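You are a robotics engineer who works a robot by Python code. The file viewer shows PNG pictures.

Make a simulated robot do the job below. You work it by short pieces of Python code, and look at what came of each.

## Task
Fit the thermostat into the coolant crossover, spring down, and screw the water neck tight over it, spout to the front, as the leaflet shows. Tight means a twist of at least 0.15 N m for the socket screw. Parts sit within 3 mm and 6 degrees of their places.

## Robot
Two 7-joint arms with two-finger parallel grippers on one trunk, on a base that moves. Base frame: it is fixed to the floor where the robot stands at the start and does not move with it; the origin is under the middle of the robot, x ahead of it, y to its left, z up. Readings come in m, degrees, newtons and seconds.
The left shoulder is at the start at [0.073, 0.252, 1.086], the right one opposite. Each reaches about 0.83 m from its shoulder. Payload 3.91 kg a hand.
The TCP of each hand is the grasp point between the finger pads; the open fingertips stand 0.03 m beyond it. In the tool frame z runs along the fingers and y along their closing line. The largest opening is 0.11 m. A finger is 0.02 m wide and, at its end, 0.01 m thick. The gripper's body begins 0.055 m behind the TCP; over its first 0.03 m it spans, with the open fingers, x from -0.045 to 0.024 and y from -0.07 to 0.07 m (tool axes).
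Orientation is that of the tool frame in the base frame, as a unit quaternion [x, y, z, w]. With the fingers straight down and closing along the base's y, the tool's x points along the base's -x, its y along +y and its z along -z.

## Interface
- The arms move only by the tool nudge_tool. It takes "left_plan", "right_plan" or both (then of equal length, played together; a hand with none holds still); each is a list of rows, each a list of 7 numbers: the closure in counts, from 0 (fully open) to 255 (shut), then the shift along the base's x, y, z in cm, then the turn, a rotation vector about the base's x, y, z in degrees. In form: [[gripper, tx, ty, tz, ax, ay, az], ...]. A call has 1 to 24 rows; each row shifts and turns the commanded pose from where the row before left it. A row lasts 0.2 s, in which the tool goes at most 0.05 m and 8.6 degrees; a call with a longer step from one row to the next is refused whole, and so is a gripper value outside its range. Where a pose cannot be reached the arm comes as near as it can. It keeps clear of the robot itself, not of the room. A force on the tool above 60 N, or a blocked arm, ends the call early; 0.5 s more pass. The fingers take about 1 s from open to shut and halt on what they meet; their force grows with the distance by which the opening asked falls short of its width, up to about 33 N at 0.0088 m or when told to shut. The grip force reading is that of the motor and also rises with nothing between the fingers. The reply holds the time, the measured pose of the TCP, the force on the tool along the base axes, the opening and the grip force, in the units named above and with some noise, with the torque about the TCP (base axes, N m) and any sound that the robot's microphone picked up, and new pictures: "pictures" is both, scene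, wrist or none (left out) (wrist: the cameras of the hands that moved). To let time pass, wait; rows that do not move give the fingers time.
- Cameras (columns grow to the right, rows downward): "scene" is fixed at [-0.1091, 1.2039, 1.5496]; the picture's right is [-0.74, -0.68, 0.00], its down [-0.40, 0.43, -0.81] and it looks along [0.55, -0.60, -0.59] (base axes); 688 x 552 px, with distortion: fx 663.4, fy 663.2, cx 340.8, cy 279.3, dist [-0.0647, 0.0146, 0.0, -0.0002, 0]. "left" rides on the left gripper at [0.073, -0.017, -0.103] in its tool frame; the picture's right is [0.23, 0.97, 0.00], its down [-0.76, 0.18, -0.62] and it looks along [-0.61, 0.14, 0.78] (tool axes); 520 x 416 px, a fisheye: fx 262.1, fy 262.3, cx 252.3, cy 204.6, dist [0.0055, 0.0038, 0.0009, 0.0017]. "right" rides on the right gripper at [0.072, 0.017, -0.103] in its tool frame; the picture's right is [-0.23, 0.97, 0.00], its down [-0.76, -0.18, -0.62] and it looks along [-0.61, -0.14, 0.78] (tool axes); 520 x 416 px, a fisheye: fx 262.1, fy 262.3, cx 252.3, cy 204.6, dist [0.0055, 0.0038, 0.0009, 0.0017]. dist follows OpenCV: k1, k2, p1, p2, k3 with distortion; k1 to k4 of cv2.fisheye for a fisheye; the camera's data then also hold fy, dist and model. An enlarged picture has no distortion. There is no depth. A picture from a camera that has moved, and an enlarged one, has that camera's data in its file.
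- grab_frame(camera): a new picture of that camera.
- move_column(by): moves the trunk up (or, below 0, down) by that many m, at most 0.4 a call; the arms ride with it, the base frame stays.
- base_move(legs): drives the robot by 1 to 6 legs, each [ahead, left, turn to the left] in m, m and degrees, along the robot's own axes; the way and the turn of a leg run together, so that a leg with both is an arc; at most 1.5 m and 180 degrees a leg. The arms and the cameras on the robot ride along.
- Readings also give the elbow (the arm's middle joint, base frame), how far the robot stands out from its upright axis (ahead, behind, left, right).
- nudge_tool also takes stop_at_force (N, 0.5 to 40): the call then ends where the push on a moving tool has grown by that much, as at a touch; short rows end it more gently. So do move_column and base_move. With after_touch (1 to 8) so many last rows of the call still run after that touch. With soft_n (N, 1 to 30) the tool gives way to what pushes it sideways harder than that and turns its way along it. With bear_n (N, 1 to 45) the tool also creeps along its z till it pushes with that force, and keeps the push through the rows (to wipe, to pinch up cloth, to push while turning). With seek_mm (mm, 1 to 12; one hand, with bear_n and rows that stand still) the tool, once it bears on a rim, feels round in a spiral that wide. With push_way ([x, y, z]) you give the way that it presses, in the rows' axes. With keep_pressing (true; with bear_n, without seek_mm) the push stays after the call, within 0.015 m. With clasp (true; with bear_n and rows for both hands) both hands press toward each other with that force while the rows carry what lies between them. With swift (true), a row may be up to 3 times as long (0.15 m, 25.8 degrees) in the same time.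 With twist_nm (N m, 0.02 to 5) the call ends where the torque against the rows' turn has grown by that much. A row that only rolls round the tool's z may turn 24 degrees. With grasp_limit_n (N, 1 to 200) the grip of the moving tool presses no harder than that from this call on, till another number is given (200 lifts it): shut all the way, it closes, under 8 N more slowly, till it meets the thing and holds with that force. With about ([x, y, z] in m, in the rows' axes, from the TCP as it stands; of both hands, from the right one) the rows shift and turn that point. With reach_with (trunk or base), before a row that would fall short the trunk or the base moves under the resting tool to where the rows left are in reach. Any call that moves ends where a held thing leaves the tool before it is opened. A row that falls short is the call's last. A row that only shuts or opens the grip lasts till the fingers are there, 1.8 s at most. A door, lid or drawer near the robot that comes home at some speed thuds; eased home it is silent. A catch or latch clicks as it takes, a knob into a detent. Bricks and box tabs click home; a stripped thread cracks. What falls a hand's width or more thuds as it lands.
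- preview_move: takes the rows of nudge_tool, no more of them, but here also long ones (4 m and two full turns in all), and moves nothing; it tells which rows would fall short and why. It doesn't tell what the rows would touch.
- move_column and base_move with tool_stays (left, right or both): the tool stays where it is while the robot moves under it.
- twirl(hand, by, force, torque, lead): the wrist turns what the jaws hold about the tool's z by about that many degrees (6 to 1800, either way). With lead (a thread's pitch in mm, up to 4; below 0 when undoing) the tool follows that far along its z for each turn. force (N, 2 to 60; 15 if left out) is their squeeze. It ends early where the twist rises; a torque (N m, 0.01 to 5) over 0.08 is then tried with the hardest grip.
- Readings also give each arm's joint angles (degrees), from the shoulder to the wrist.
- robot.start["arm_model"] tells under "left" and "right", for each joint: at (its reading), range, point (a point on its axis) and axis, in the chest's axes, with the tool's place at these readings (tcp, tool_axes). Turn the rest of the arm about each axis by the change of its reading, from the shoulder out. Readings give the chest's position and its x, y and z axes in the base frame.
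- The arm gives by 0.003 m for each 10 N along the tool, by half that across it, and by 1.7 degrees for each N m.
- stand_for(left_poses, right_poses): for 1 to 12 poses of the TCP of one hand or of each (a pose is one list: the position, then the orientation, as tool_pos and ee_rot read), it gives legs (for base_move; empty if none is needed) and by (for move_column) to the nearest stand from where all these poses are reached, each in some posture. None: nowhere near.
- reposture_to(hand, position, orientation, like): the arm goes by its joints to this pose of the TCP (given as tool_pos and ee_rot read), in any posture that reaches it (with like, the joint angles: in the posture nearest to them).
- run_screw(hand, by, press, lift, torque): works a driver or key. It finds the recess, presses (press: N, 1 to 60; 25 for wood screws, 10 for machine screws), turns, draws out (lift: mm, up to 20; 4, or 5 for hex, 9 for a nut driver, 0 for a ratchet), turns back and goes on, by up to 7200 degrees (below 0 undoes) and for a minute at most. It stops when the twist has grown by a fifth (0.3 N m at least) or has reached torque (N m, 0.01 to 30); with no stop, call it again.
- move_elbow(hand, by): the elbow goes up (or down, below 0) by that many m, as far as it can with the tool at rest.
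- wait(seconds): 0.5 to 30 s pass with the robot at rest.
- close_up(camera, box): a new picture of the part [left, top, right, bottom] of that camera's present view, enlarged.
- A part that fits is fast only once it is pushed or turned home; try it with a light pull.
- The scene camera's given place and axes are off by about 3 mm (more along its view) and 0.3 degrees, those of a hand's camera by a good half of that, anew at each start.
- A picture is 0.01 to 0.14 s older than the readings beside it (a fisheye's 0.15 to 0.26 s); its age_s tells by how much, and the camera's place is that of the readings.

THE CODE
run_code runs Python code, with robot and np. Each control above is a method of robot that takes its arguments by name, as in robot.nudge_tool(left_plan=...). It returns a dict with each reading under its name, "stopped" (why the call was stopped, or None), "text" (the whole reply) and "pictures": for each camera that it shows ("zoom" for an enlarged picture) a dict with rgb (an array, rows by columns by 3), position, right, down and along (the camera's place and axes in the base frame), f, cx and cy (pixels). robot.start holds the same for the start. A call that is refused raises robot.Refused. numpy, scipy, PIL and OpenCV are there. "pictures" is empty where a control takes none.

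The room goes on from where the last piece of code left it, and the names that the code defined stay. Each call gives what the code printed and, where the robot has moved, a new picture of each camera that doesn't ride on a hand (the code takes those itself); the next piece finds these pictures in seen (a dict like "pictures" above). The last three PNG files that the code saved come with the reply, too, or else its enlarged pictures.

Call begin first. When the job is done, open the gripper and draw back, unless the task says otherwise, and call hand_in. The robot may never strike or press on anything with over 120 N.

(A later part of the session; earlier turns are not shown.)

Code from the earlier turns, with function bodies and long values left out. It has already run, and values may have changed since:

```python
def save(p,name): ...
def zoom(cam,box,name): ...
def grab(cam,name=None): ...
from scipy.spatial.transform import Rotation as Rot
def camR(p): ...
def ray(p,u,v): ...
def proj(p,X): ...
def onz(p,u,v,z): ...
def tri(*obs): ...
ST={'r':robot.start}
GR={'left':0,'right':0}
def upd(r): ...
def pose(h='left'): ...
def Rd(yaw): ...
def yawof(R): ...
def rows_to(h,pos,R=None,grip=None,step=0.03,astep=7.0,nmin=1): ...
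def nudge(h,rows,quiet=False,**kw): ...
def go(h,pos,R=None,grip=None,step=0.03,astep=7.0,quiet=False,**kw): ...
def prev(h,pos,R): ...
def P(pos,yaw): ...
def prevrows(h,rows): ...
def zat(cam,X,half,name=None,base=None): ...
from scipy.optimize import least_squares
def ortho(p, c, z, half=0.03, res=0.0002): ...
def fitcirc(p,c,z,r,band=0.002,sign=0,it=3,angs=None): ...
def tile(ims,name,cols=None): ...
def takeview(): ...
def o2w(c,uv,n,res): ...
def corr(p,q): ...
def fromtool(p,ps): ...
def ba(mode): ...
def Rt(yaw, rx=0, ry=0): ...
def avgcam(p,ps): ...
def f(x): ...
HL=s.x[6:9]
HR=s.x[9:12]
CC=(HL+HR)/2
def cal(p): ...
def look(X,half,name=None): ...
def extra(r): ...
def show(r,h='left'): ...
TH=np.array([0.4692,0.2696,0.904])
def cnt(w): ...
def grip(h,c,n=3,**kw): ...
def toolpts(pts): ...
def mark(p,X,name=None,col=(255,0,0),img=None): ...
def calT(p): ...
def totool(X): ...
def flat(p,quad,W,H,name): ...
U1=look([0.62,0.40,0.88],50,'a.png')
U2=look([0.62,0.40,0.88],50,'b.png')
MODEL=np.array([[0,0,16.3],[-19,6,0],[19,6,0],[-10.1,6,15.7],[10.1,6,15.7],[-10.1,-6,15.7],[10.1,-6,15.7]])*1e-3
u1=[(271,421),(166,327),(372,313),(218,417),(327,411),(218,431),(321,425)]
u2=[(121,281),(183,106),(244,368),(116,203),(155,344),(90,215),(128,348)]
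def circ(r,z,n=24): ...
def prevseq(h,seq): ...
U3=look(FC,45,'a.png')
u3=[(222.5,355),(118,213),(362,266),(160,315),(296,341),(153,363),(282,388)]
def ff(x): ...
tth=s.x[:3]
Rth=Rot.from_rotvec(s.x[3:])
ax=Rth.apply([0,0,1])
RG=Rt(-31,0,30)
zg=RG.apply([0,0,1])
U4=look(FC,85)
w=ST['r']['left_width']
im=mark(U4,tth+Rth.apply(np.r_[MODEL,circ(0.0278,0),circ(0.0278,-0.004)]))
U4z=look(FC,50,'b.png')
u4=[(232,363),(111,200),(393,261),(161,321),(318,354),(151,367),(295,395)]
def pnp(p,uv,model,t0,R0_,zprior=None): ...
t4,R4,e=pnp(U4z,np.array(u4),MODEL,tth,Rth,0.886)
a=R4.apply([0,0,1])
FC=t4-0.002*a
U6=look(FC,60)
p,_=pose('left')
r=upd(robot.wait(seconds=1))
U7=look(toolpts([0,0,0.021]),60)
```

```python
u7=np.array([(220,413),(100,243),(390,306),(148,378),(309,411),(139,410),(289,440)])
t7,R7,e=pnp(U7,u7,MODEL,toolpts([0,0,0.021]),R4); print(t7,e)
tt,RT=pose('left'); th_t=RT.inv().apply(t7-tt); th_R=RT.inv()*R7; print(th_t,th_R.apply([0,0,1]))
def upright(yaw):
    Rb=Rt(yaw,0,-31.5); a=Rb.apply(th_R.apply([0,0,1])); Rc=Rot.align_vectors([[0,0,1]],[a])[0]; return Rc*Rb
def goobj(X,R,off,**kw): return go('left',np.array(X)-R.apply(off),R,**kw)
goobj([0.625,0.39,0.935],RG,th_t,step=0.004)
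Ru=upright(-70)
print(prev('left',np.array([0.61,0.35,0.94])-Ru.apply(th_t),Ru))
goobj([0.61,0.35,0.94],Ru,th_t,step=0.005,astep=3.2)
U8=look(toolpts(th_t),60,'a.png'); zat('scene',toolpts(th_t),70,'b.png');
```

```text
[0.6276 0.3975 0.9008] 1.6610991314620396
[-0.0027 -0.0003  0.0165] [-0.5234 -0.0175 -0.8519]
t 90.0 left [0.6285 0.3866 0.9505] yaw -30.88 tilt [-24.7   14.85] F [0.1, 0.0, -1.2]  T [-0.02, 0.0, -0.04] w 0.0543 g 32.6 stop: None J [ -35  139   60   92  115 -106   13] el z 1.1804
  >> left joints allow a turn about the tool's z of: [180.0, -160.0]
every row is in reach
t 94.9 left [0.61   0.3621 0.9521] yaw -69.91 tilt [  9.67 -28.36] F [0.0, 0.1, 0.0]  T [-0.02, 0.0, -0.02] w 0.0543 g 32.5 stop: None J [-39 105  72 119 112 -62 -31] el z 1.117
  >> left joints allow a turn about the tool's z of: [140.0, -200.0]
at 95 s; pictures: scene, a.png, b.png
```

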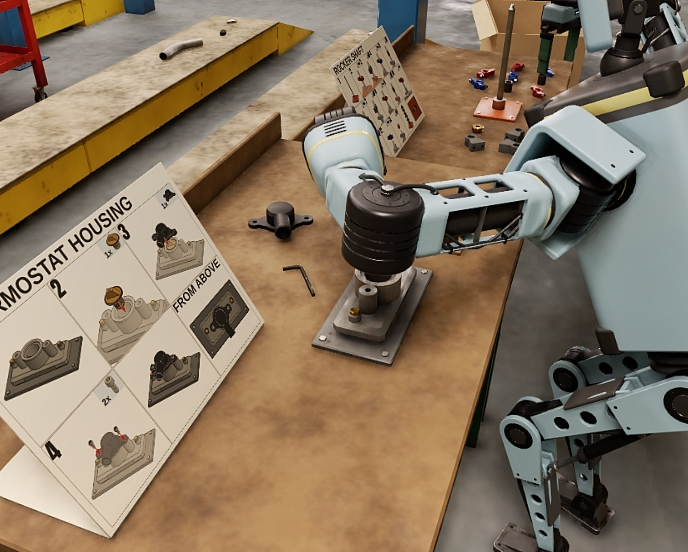

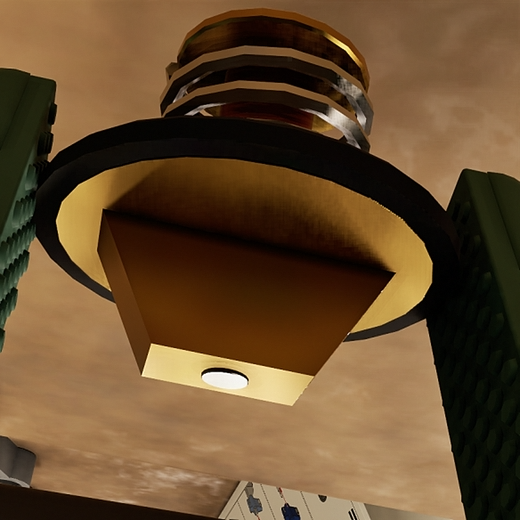

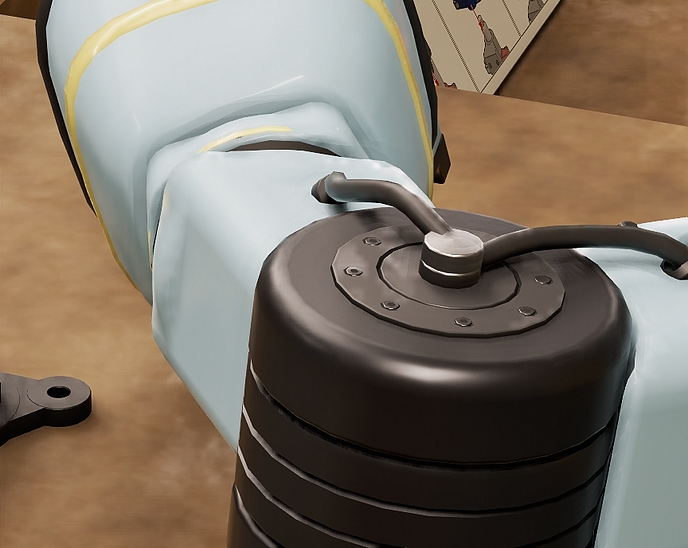

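```python
r=upd(robot.move_elbow(hand='left',by=0.08)); show(r)
Ru=upright(-115)
print(prevseq('left',[(np.array([TH[0],TH[1],0.96])-Ru.apply(th_t),Ru),(np.array([TH[0],TH[1],0.905])-Ru.apply(th_t),Ru)]))
goobj([0.56,0.31,0.96],upright(-90),th_t,step=0.006,astep=3)
goobj([TH[0],TH[1],0.96],Ru,th_t,step=0.006,astep=3)
U9=look(toolpts(th_t)+[0,0,-0.04],90,'a.png'); zat('scene',toolpts(th_t),70,'b.png');
```

```text
t 96.6 left [0.6096 0.3609 0.9498] yaw -69.93 tilt [  9.94 -28.67] F [0.8, 0.0, -0.5]  T [0.03, -0.01, -0.01] w 0.0543 g 32.6 stop: None J [ -6 114  31 119 124 -48 -40] el z 1.1889
every row is in reach
t 99.4 left [0.5603 0.3236 0.9745] yaw -90.33 tilt [ -1.17 -29.59] F [-0.3, 0.2, -0.3]  T [-0.01, 0.02, 0.03] w 0.0543 g 32.7 stop: None J [ -6 115  37 123 131 -57 -53] el z 1.1966
  >> left joints allow a turn about the tool's z of: [120.0, -250.0]
t 103.2 left [0.4741 0.2784 0.972 ] yaw -114.72 tilt [-13.33 -26.94] F [-0.5, 0.0, -0.8]  T [0.01, 0.02, 0.01] w 0.0543 g 32.1 stop: None J [ -8 117  42 135 135 -60 -65] el z 1.1985
  >> left joints allow a turn about the tool's z of: [110.0, -260.0]
at 103 s; pictures: scene, a.png, b.png
```

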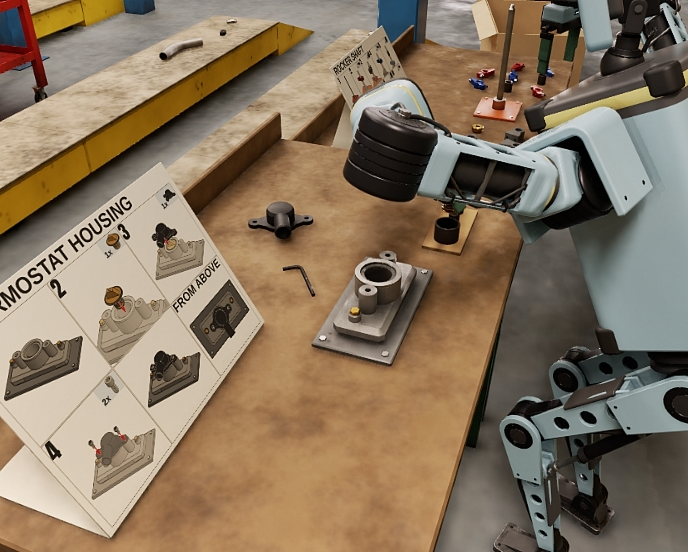

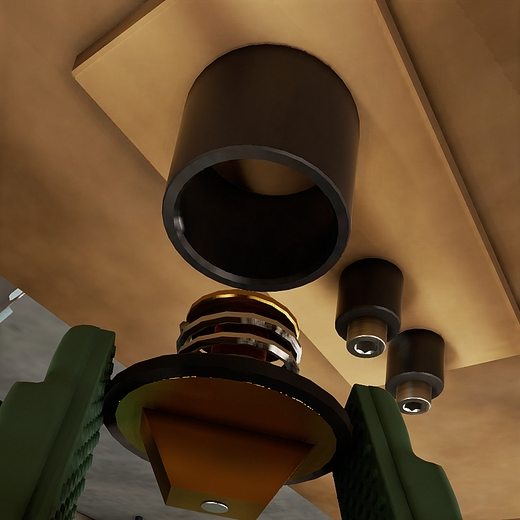

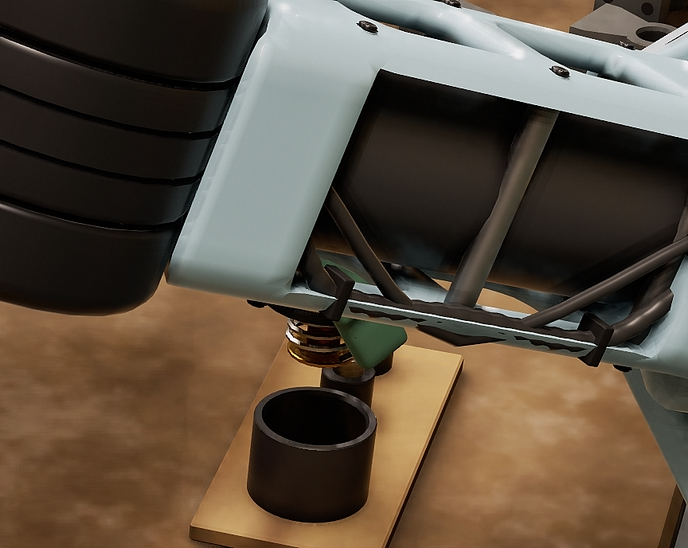

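```python
c,rr,e=fitcirc(U9,TH,0.900,0.0235,0.003,sign=1,angs=np.arange(150,360,4)); print(c,rr,e)
for z in (0.898,0.900,0.902):
    pts=np.array([onz(U9,u,v,z) for u,v in [(163,208),(351,228),(258,145),(255,291),(190,160),(330,180),(190,265),(320,275)]])
    s=least_squares(lambda q:np.linalg.norm(pts[:,:2]-q[:2],axis=1)-q[2],[0.47,0.27,0.023]); print(z,s.x)
print(toolpts(th_t))
tt,RT=pose('left')
im=mark(U9,toolpts(th_t)+(RT*th_R).apply(np.r_[MODEL,circ(0.0278,0),circ(0.0145,-0.029)]))
mark(U9,np.array([TH[0],TH[1],0])+circ(0.0235,0.900),'a.png',(0,255,255),im);
```

```text
[0.4682 0.2686 0.9   ] 0.023980294012841522 0.07397986293852798
0.898 [0.4677 0.2669 0.0245]
0.9 [0.4683 0.2688 0.0241]
0.902 [0.469  0.2708 0.0237]
[0.4691 0.2687 0.9594]
at 103 s; pictures: a.png
```

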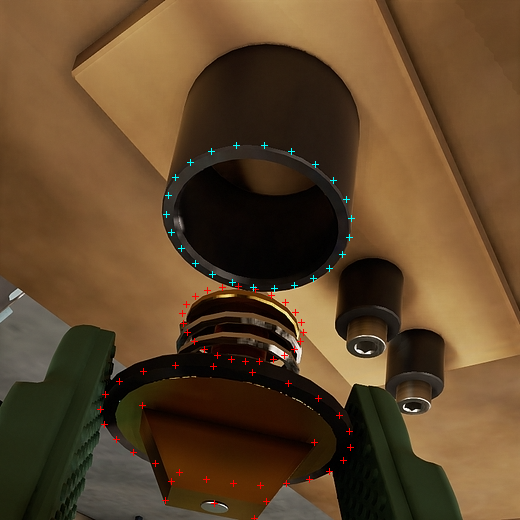

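```python
r=goobj([0.4687,0.2692,0.915],Ru,th_t,step=0.004,stop_at_force=3)
U10=look(toolpts(th_t)+[0,0,-0.01],80)
if not r['stopped']:
    r=goobj([0.4687,0.2692,0.899],Ru,th_t,step=0.001,stop_at_force=2.5)
r=upd(robot.wait(seconds=0.5)); show(r); print(toolpts(th_t))
U11=look(toolpts(th_t)+[0,0,-0.01],80); tile([U10['rgb'],U11['rgb']],'a.png'); zat('scene',toolpts(th_t),55,'b.png');
```

```text
t 105.9 left [0.4741 0.2803 0.9273] yaw -115.23 tilt [-13.55 -26.94] F [0.4, 0.3, -0.3]  T [0.02, 0.03, 0.0] w 0.0543 g 33.1 stop: None J [-14 118  39 136 129 -54 -67] el z 1.1901
  >> left joints allow a turn about the tool's z of: [110.0, -270.0]
t 108.9 left [0.4744 0.2774 0.9172] yaw -115.23 tilt [-13.55 -26.94] F [1.2, 0.0, 0.2]  T [0.06, 0.01, -0.02] w 0.0543 g 32.8 stop: stopped in row 13 (left hand): the force on the tool changed by as much as was asked; the commanded pose now lies on the row's line, as far along as the tool got J [-16 119  39 136 128 -52 -67] el z 1.1918
  >> left joints allow a turn about the tool's z of: [110.0, -270.0] | stopped in row 13 (left hand): the force on the tool changed by as much as was asked; the commanded pose now lies on the row's line, as far along as the tool got
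t 109.4 left [0.4744 0.2774 0.9172] yaw -115.23 tilt [-13.55 -26.94] F [0.9, -0.2, 0.3] [0.14, 0.0, 0.43] T [0.01, -0.01, -0.01] w 0.0543 g 32.6 stop: None J [-16 119  39 136 128 -52 -67] el z 1.1918
[0.4693 0.2677 0.9046]
at 109 s; pictures: scene, a.png, b.png
```

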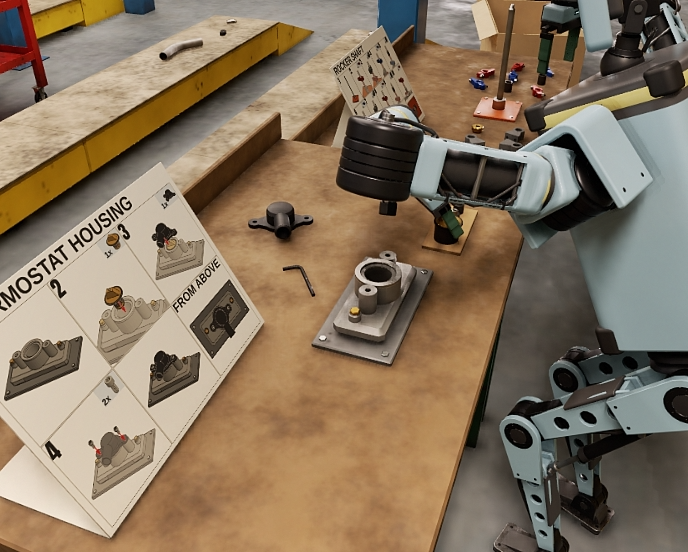

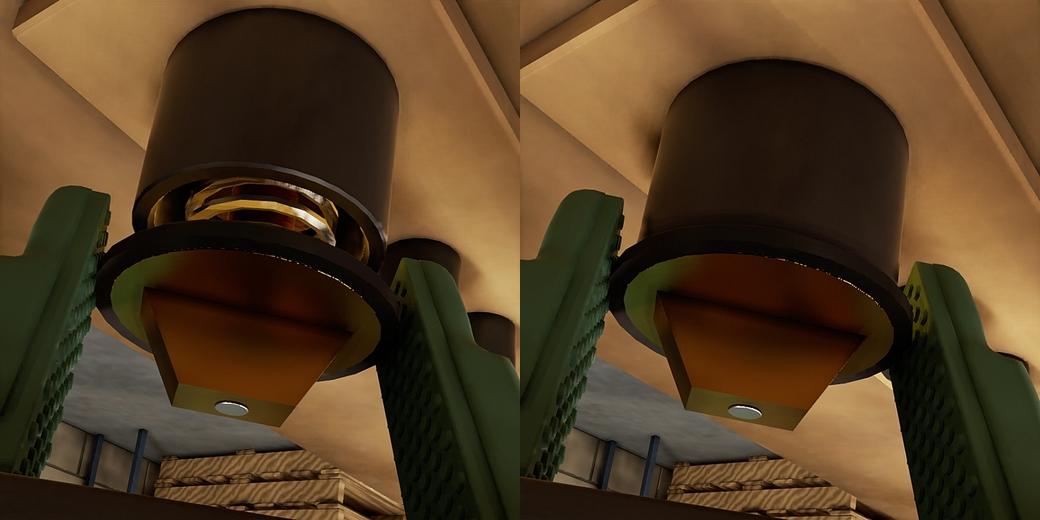

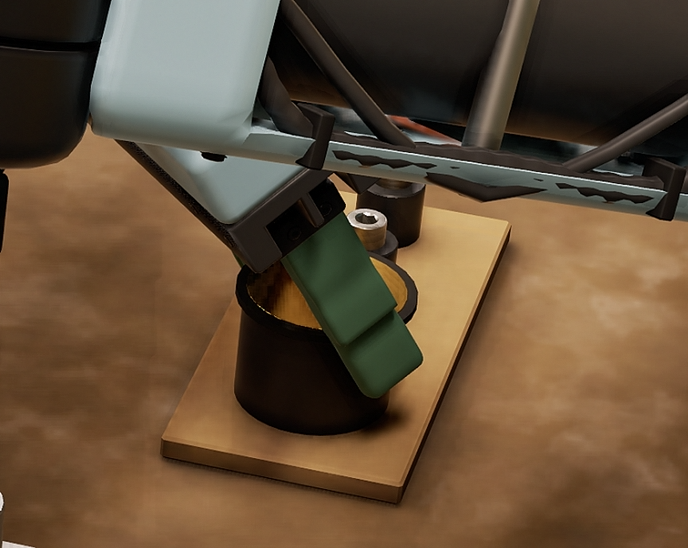

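```python
nudge('left',[[c,0,0,0,0,0,0] for c in (cnt(0.05),cnt(0.056),cnt(0.062),cnt(0.068),cnt(0.068))])
tt,RT=pose('left')
go('left',tt-RT.apply([0,0,0.03])+[0,0,0.03],step=0.006)
go('left',[0.48,0.285,1.0],Rd(-60),step=0.01,astep=5)
go('left',[TH[0],TH[1],0.975],Rd(-25),grip=cnt(0.028),step=0.01,astep=5)
T3=look(TH+[0,0,0.008],55,'a.png'); zat('scene',TH,55,'b.png');
print(fitcirc(T3,TH,0.904,0.0245,0.003,sign=-1))
```

```text
t 111.0 left [0.4744 0.2775 0.9172] yaw -115.23 tilt [-13.55 -26.94] F [-0.6, -0.2, 0.5] [0.02, 0.01, 0.07] T [0.0, -0.03, 0.01] w 0.0678 g 0.1 stop: None J [-16 119  39 136 128 -52 -67] el z 1.1918
  >> left joints allow a turn about the tool's z of: [110.0, -270.0]
t 113.4 left [0.4796 0.2903 0.9734] yaw -115.23 tilt [-13.55 -26.94] F [0.1, -0.1, -0.5]  T [0.01, -0.02, 0.02] w 0.0678 g 0.1 stop: None J [ -8 115  42 133 135 -63 -67] el z 1.1949
  >> left joints allow a turn about the tool's z of: [110.0, -270.0]
t 116.5 left [0.48   0.2863 0.9998] yaw -59.85 tilt [0.07 0.35] F [0.0, -0.2, 0.9]  T [0.01, -0.04, -0.01] w 0.0678 g 0.0 stop: None J [  4 136  44 139 124 -66  10] el z 1.3018
  >> left joints allow a turn about the tool's z of: [190.0, -170.0]
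t 118.4 left [0.4695 0.2701 0.9753] yaw -24.49 tilt [-0.14 -0.09] F [0.1, 0.9, -0.8]  T [0.02, -0.01, -0.05] w 0.0276 g 0.1 stop: None J [ -2 138  48 142 118 -63  52] el z 1.2888
  >> left joints allow a turn about the tool's z of: [230.0, -120.0]
(array([0.4685, 0.2677, 0.904 ]), np.float64(0.02440919571269195), np.float64(0.02649768299737116))
at 118 s; pictures: scene, a.png, b.png
```

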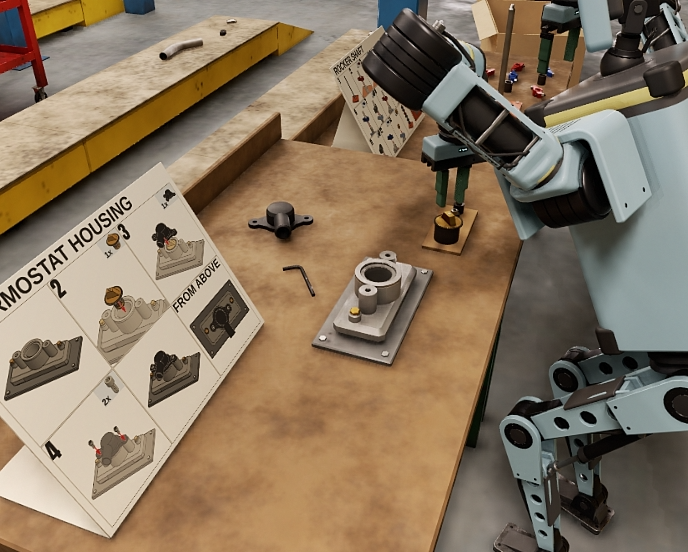

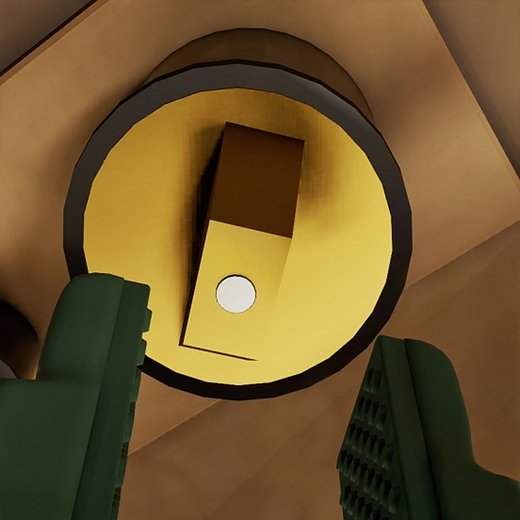

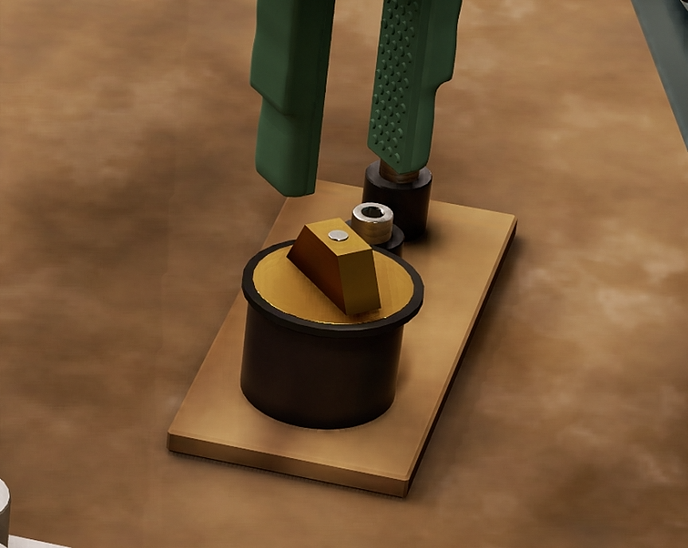

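```python
a=onz(T3,224,122,0.904); b=onz(T3,178,345,0.904); a2=onz(T3,209,220,0.9197); b2=onz(T3,184,344,0.9197)
ang=np.degrees(np.arctan2(*(b-a)[1::-1])); print(ang,np.degrees(np.arctan2(*(b2-a2)[1::-1])),onz(T3,236,294,0.9203))
TH2=np.array([0.4686,0.2678,0.904]); YT=ang
go('left',[TH2[0],TH2[1],0.9353],Rd(YT),step=0.004,stop_at_force=3)
T4=look(toolpts([0,0,0.03]),60)
nudge('left',[[c,0,0,0,0,0,0] for c in (cnt(0.022),cnt(0.016),cnt(0.010),255,255)])
T5=look(toolpts([0,0,0.03]),60)
p,_=pose('left')
r=go('left',p+[0,0,0.012],step=0.003,stop_at_force=8)
r=upd(robot.wait(seconds=2)); show(r)
T6=look(toolpts([0,0,0.03]),60); tile([T4['rgb'],T5['rgb'],T6['rgb']],'a.png')
```

```text
-24.40003779714061 -23.999610886330956 [0.4686 0.2678 0.9203]
t 121.1 left [0.47   0.2675 0.936 ] yaw -24.71 tilt [-0.02 -0.11] F [0.1, -1.0, 0.5]  T [0.0, 0.0, -0.02] w 0.0276 g 0.0 stop: None J [-13 136  50 144 108 -63  60] el z 1.2577
  >> left joints allow a turn about the tool's z of: [230.0, -110.0]
t 122.6 left [0.47   0.2675 0.936 ] yaw -24.71 tilt [0. 0.] F [-0.4, -0.8, 0.3] [-0.18, -0.15, 0.05] T [0.02, 0.02, 0.0] w 0.0109 g 32.9 stop: None J [-13 137  50 144 108 -63  60] el z 1.2577
  >> left joints allow a turn about the tool's z of: [230.0, -110.0]
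t 123.9 left [0.4696 0.2676 0.9482] yaw -24.71 tilt [-0.02 -0.11] F [0.7, 0.4, -1.0]  T [-0.01, -0.02, 0.01] w 0.0109 g 32.9 stop: None J [-11 136  52 144 110 -64  58] el z 1.2625
  >> left joints allow a turn about the tool's z of: [230.0, -120.0]
t 125.9 left [0.4696 0.2676 0.9481] yaw -24.71 tilt [-0.02 -0.11] F [0.0, -1.4, -1.4] [0.07, 0.01, -0.72] T [0.02, -0.02, 0.0] w 0.0109 g 32.9 stop: None J [-11 136  52 144 110 -64  58] el z 1.2625
at 126 s; pictures: scene, a.png
```

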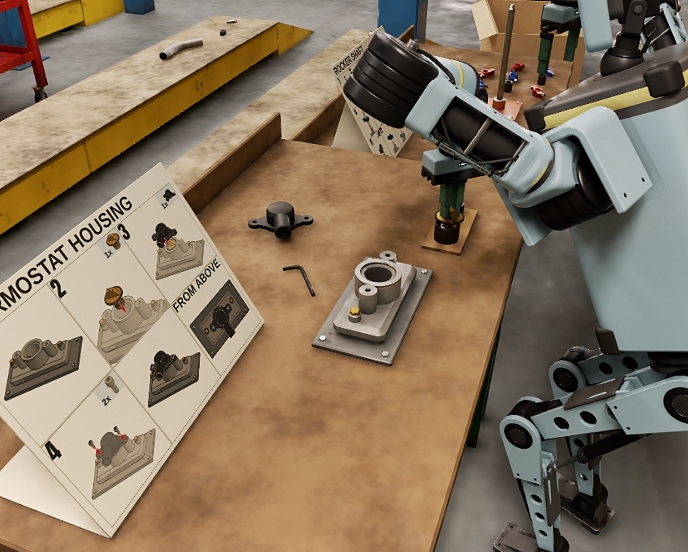

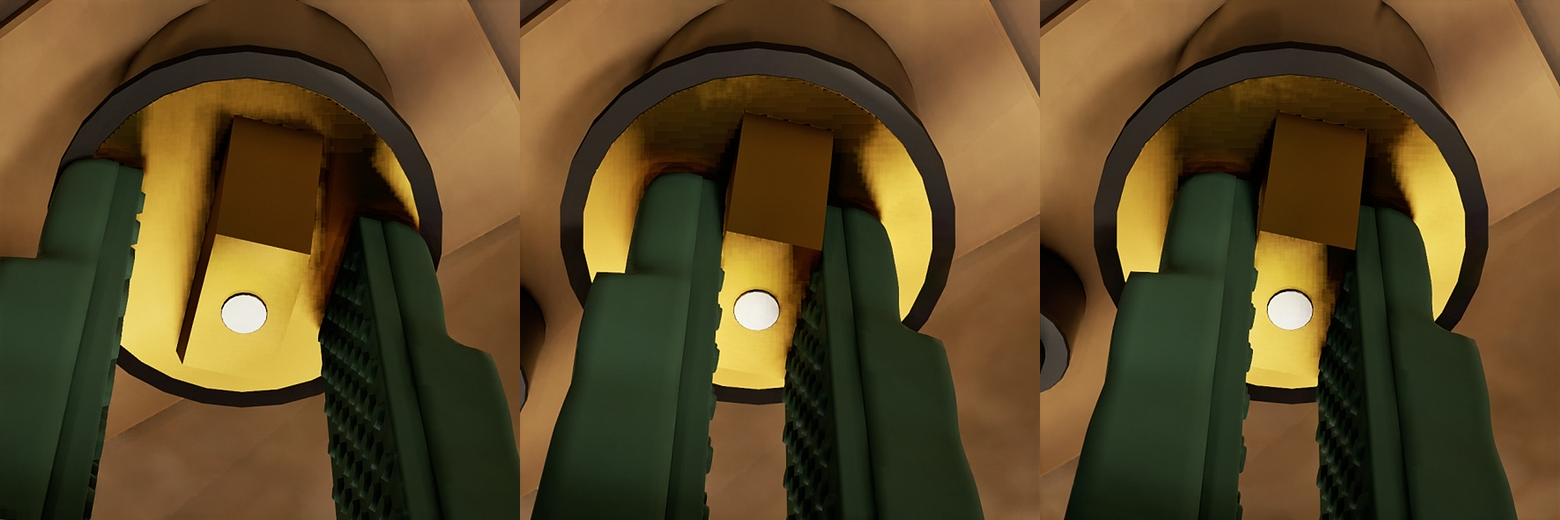

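```python
def carry(pts,wmin,step=0.005,astep=2.5):
    for pos,R in pts:
        r=go('left',pos,R,step=step,astep=astep)
        if r['stopped'] or r['left_width']<wmin: print('HALT'); return False
    return True
YC=np.degrees(np.arctan2(*(HL-HR)[1::-1]))-90; print(YC)
p,_=pose('left')
ok=carry([([p[0],p[1],0.982],None),([0.465,0.37,0.99],Rd(-50)),([0.46,0.40,1.012],Rd(YC-90-0.3)),([CC[0],CC[1],1.012],Rd(YC-90-0.3))],0.009)
T7=look(toolpts([0,0,0.06]),85,'a.png'); zat('scene',CC+[0,0,0.02],60,'b.png');
```

```text
22.1510037958724
t 127.6 left [0.4691 0.2669 0.981 ] yaw -24.71 tilt [ 0.11 -0.02] F [-0.2, -0.1, -1.1]  T [0.02, 0.01, 0.03] w 0.0109 g 33.2 stop: None J [ -7 135  54 142 117 -68  55] el z 1.275
  >> left joints allow a turn about the tool's z of: [230.0, -120.0]
t 132.3 left [0.4653 0.3701 0.9889] yaw -50.05 tilt [-0.05 -0.1 ] F [0.5, 0.0, -0.6]  T [0.01, 0.01, -0.01] w 0.0109 g 33.0 stop: None J [ -1 109  50 143 112 -87  15] el z 1.1838
  >> left joints allow a turn about the tool's z of: [190.0, -160.0]
t 134.3 left [0.4592 0.4005 1.0129] yaw -67.98 tilt [ 0.25 -0.03] F [0.5, 0.4, -0.7]  T [0.0, 0.01, 0.0] w 0.0109 g 33.0 stop: None J [  4 102  51 141 115 -96  -8] el z 1.1563
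  >> left joints allow a turn about the tool's z of: [160.0, -180.0]
t 140.0 left [0.4336 0.5187 1.0129] yaw -68.14 tilt [0. 0.] F [-0.1, 0.4, -0.8]  T [-0.03, 0.01, -0.01] w 0.0109 g 32.9 stop: None J [ -21   79   80  134  106 -116  -31] el z 1.0646
  >> left joints allow a turn about the tool's z of: [140.0, -200.0]
at 140 s; pictures: scene, a.png, b.png
```

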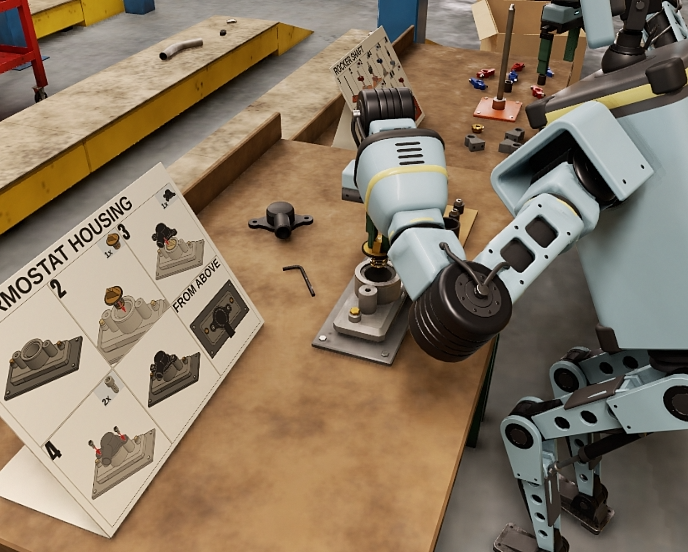

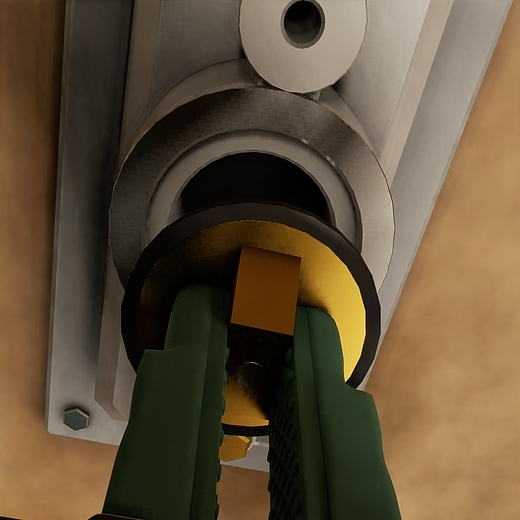

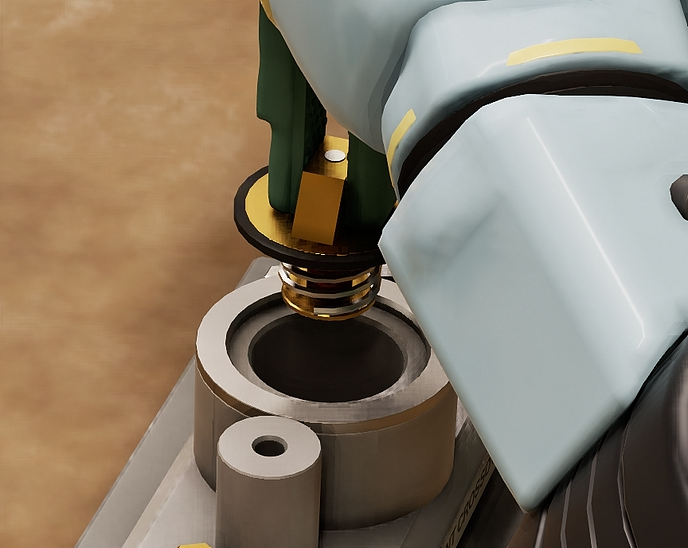

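```python
def relerr(p):
    tt,_=pose('left'); zf=tt[2]-0.032
    c1,r1,e1=fitcirc(p,tt,zf,0.0244,0.002,sign=-1,angs=np.arange(10,215,3))
    c2,r2,e2=fitcirc(p,CC,CC[2],0.0376,0.0015,angs=np.arange(20,205,3))
    c3,r3,e3=fitcirc(p,HL,CC[2],0.0049,0.0015,sign=1)
    print('flange',c1,r1*1e3,e1,'rim',c2,r2*1e3,e2,'hole-based',c3-HL+CC); return c1,c2,c3-HL+CC
relerr(T7)
r=go('left',[CC[0],CC[1],0.982],Rd(YC-90-0.3),step=0.004,stop_at_force=3)
T8=look(toolpts([0.012,0,0.04]),85,'a.png'); zat('scene',CC+[0,0,0.02],60,'b.png');
c1,c2,c3=relerr(T8)
```

```text
flange [0.4331 0.5188 0.9809] 24.662169097486114 0.020205032540330375 rim [0.4321 0.5202 0.9354] 37.246220999388825 0.0825150270047452 hole-based [0.4327 0.5198 0.9354]
t 142.1 left [0.4337 0.521  0.9814] yaw -68.24 tilt [-0.03  0.16] F [0.4, 0.5, -0.8]  T [-0.03, -0.02, -0.02] w 0.0109 g 33.0 stop: None J [ -22   76   76  136  101 -112  -33] el z 1.0525
  >> left joints allow a turn about the tool's z of: [140.0, -200.0]
flange [0.4332 0.5207 0.9494] 24.767140191422495 0.01584922760664866 rim [0.4323 0.5201 0.9354] 37.42513731901804 0.0456239420838333 hole-based [0.4329 0.5202 0.9354]
at 142 s; pictures: scene, a.png, b.png
```

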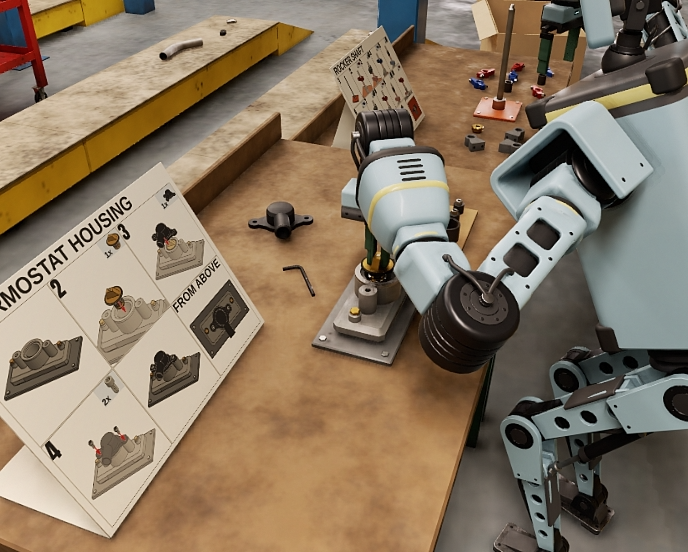

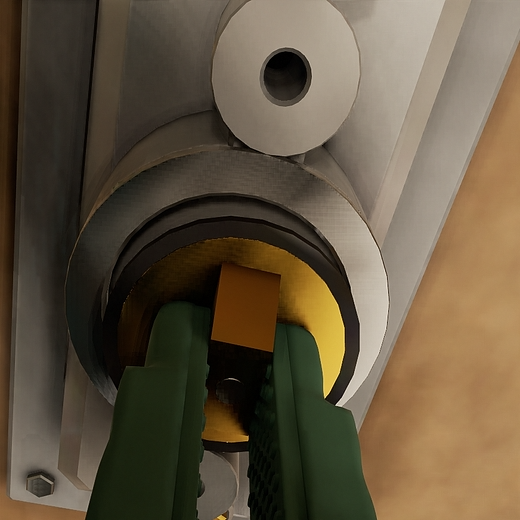

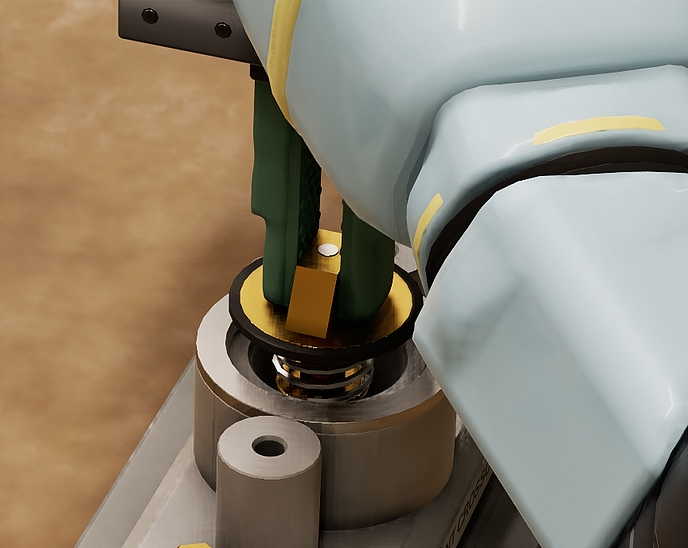

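```python
def rel(h,d,n=1,rot=(0,0,0),g=None,**kw):
    g=GR[h] if g is None else g
    return nudge(h,[[g]+[float(x)/10/n for x in d]+[float(a)/n for a in rot]]*n,**kw)   # d in mm
r=rel('left',[-0.5,-1.5,-7],4,stop_at_force=3)
T9=look(toolpts([0.012,0,0.04]),85); c1,c2,c3=relerr(T9)
s1=zat('scene',CC+[0,0,0.01],50)
tile([T9['rgb'],s1['rgb']],'a.png')
```

```text
t 143.2 left [0.4343 0.5175 0.9745] yaw -67.98 tilt [0.13 0.19] F [0.1, 0.3, -1.3]  T [-0.05, 0.04, -0.01] w 0.0109 g 32.6 stop: None J [ -23   76   76  136  100 -111  -33] el z 1.0492
  >> left joints allow a turn about the tool's z of: [140.0, -200.0]
flange [0.4337 0.5186 0.9425] 24.742348295922152 0.01638069275609461 rim [0.4331 0.5191 0.9354] 37.095160676864246 0.03719032711116521 hole-based [0.4336 0.5187 0.9354]
at 143 s; pictures: scene, a.png
```

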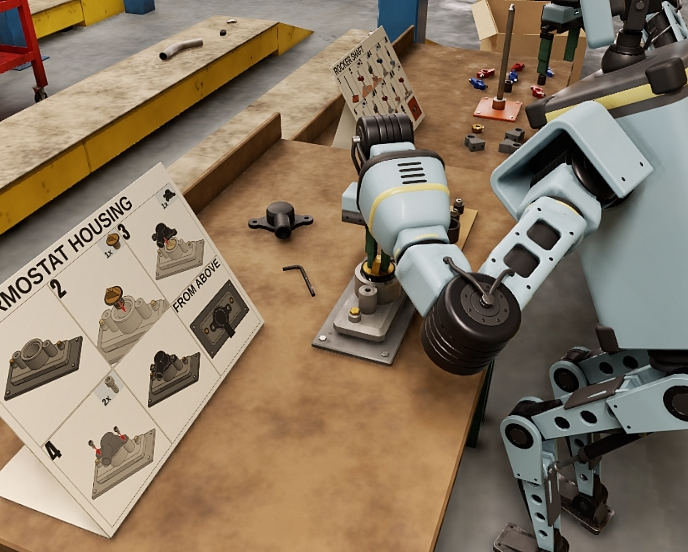

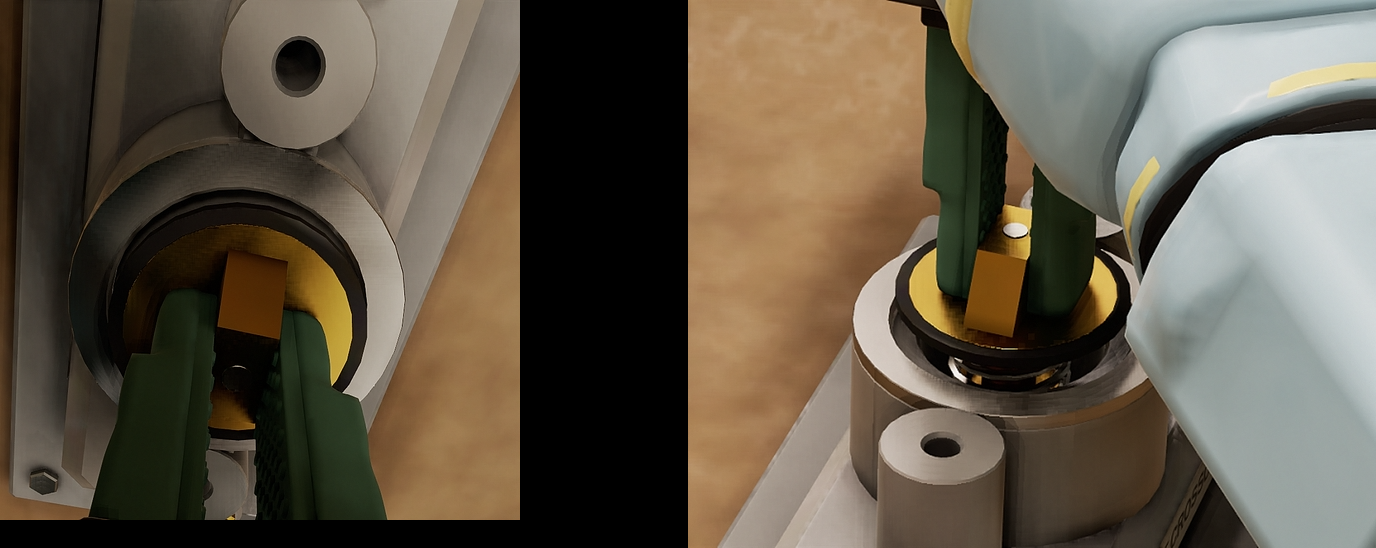

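```python
r=rel('left',[0,-0.4,-18],18,stop_at_force=4)
r=upd(robot.wait(seconds=0.5)); show(r)
T10=look(toolpts([0.012,0,0.04]),85); c1,c2,c3=relerr(T10)
s1=zat('scene',CC+[0,0,0.01],50)
tile([T10['rgb'],s1['rgb']],'a.png')
```

```text
t 146.3 left [0.4334 0.5182 0.9646] yaw -67.98 tilt [0.13 0.19] F [0.5, 0.8, -0.2]  T [-0.03, 0.05, 0.01] w 0.0109 g 33.4 stop: stopped in row 13 (left hand): the force on the tool changed by as much as was asked; the commanded pose now lies on the row's line, as far along as the tool got J [ -26   75   76  137   98 -109  -34] el z 1.051
  >> left joints allow a turn about the tool's z of: [130.0, -200.0] | stopped in row 13 (left hand): the force on the tool changed by as much as was asked; the commanded pose now lies on the row's line, as far along as the tool got
t 146.8 left [0.4334 0.5182 0.9646] yaw -67.98 tilt [-0.03  0.16] F [0.6, -0.5, -0.8] [0.01, -0.47, 0.53] T [-0.01, 0.0, -0.03] w 0.0109 g 33.2 stop: None J [ -26   75   76  137   98 -109  -34] el z 1.051
flange [0.433  0.5194 0.9326] 24.591035891625715 0.018491424392993342 rim [0.4328 0.5208 0.9354] 37.22756757853307 0.03595610266064711 hole-based [0.4329 0.5204 0.9354]
at 147 s; pictures: scene, a.png
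```

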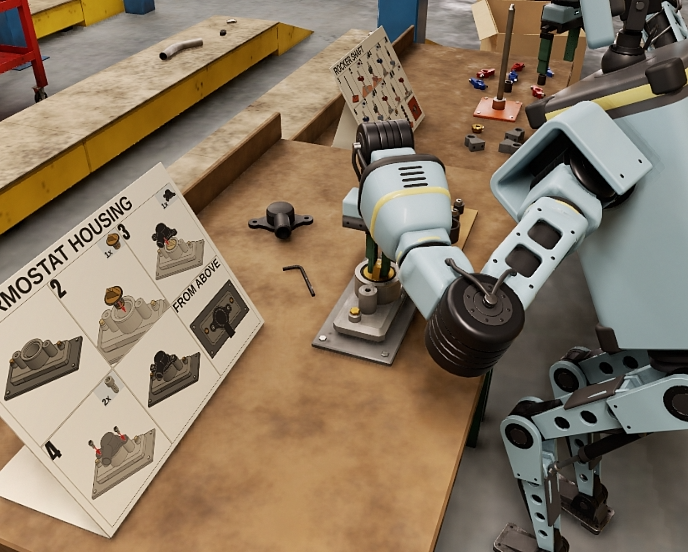

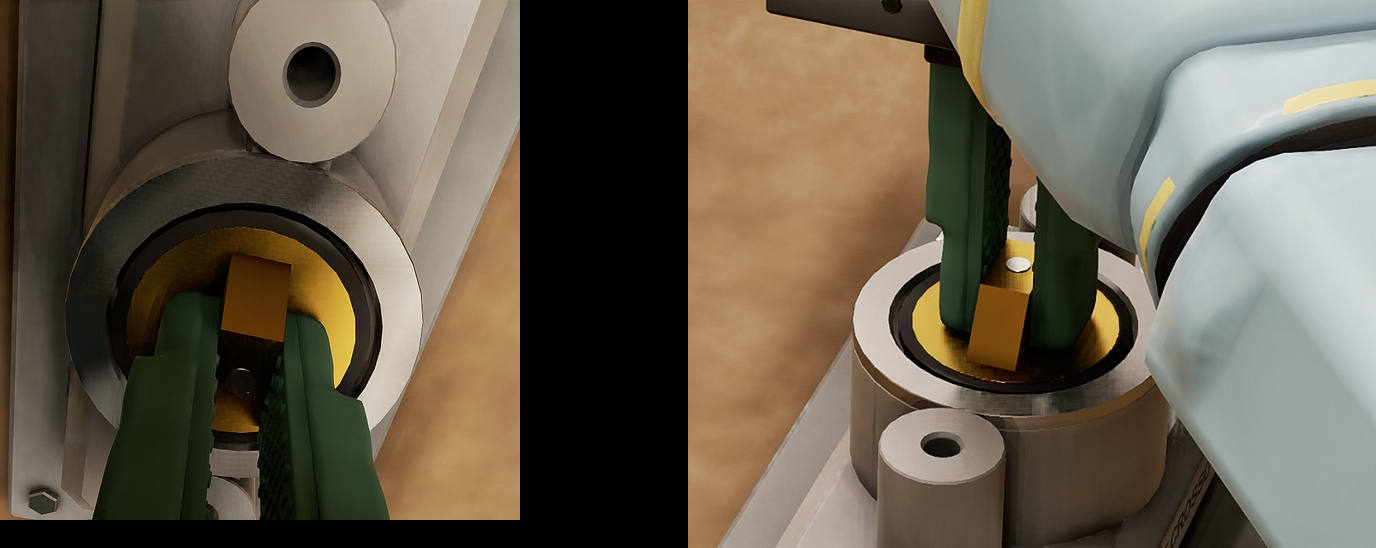

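```python
r=rel('left',[0,0,-4],8,stop_at_force=8)
r=upd(robot.wait(seconds=0.5)); show(r)
nudge('left',[[c,0,0,0,0,0,0] for c in (cnt(0.008),cnt(0.016),cnt(0.024),cnt(0.026),cnt(0.026))])
rel('left',[0,0,45],8)
T11=look(CC,70); s1=zat('scene',CC+[0,0,0.01],50)
tile([T11['rgb'],s1['rgb']],'a.png')
print(fitcirc(T11,CC,CC[2],0.0244,0.002,sign=-1,angs=np.arange(0,225,3)),fitcirc(T11,CC,CC[2],0.0376,0.0015,angs=np.arange(0,225,3)))
```

```text
t 148.5 left [0.4334 0.5181 0.9646] yaw -67.98 tilt [0.13 0.19] F [0.2, 0.7, 0.7]  T [0.01, 0.02, -0.04] w 0.0109 g 33.1 stop: stopped in row 6 (left hand): the force on the tool changed by as much as was asked; the commanded pose now lies on the row's line, as far along as the tool got J [ -26   75   76  137   98 -109  -34] el z 1.051
  >> left joints allow a turn about the tool's z of: [130.0, -200.0] | stopped in row 6 (left hand): the force on the tool changed by as much as was asked; the commanded pose now lies on the row's line, as far along as the tool got
t 149.0 left [0.4334 0.5181 0.9646] yaw -67.98 tilt [-0.03  0.16] F [0.4, 0.6, 0.0] [0.18, -0.24, 0.32] T [-0.05, 0.02, -0.02] w 0.0109 g 33.1 stop: None J [ -26   75   76  137   98 -109  -34] el z 1.051
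t 150.8 left [0.4334 0.5181 0.9646] yaw -67.98 tilt [-0.03  0.16] F [0.0, -1.0, -0.4] [0.2, 0.21, -0.05] T [0.02, 0.02, 0.02] w 0.028 g 0.0 stop: None J [ -26   75   76  137   98 -109  -34] el z 1.051
  >> left joints allow a turn about the tool's z of: [130.0, -200.0]
t 152.6 left [0.4329 0.5187 1.01  ] yaw -67.98 tilt [0.13 0.19] F [0.4, -0.8, -1.2]  T [-0.03, -0.03, -0.01] w 0.0263 g 0.1 stop: None J [ -22   78   81  134  105 -115  -32] el z 1.0648
  >> left joints allow a turn about the tool's z of: [140.0, -200.0]
(array([0.4327, 0.5175, 0.9354]), np.float64(0.024771450550712955), np.float64(0.021616351050729732)) (array([0.4333, 0.5176, 0.9354]), np.float64(0.03840373211403738), np.float64(0.061844318372986096))
at 153 s; pictures: scene, a.png
```

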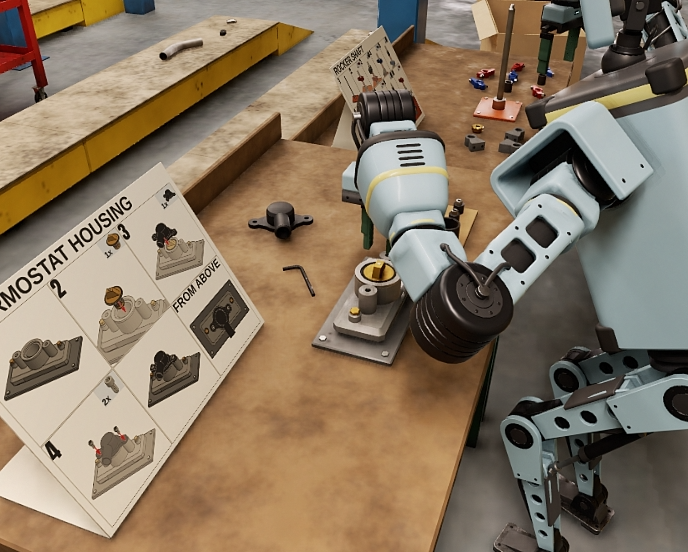

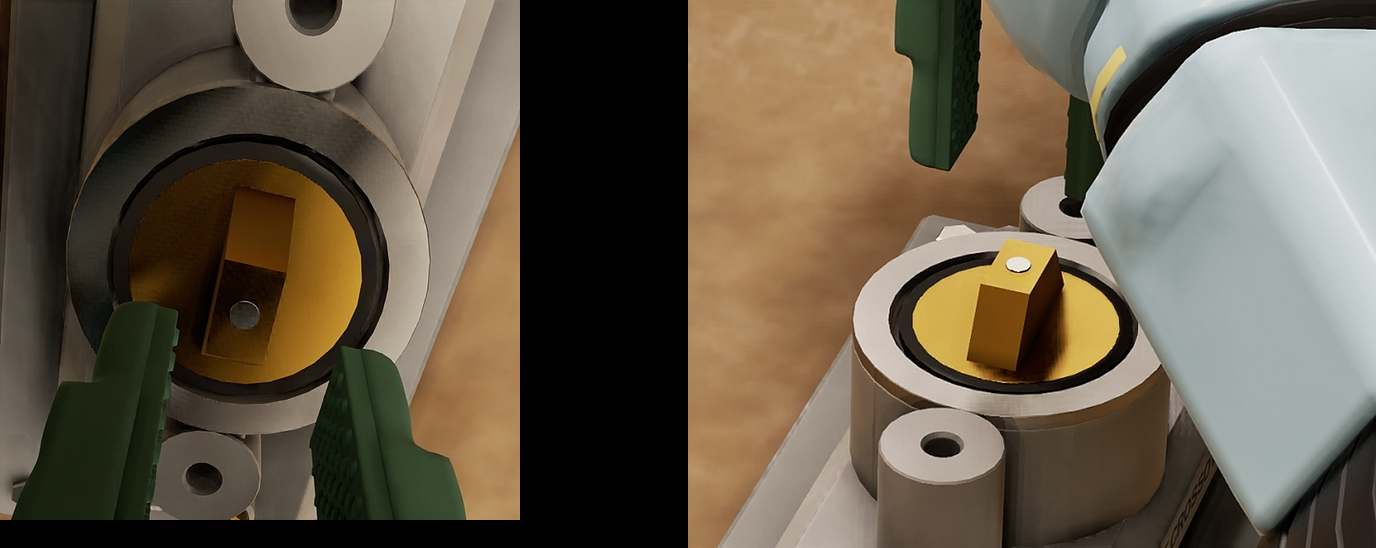

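```python
go('left',[0.52,0.47,1.03],Rd(-50),grip=0,step=0.02)
NC=np.array([0.7525,0.4428,0.870])
go('left',[0.80,0.40,1.00],Rd(-39),step=0.02)
N4=look(NC,75,'a.png')
go('left',[NC[0],NC[1],0.985],Rd(-39),step=0.02)
N5=look(NC,85,'b.png')
```

```text
t 154.3 left [0.52   0.471  1.0288] yaw -50.41 tilt [-0.1   0.05] F [0.4, -0.7, 0.1]  T [0.0, -0.02, -0.02] w 0.1101 g 0.0 stop: None J [ -23   98   76  124  107 -105   -7] el z 1.1277
  >> left joints allow a turn about the tool's z of: [160.0, -180.0]
t 157.9 left [0.8008 0.3994 1.0012] yaw -38.90 tilt [-0.04 -0.11] F [0.5, -1.0, 1.1]  T [-0.01, 0.0, 0.01] w 0.1101 g 0.0 stop: None J [-41 147  73  57 106 -92 -17] el z 1.1678
  >> left joints allow a turn about the tool's z of: [150.0, -190.0]
t 159.1 left [0.7526 0.4428 0.9852] yaw -39.15 tilt [ 0.11 -0.04] F [-0.3, 1.1, -0.4]  T [0.02, -0.02, 0.03] w 0.1101 g 0.0 stop: None J [-38 134  71  74 105 -90 -14] el z 1.1673
  >> left joints allow a turn about the tool's z of: [160.0, -190.0]
at 159 s; pictures: scene, a.png, b.png
```

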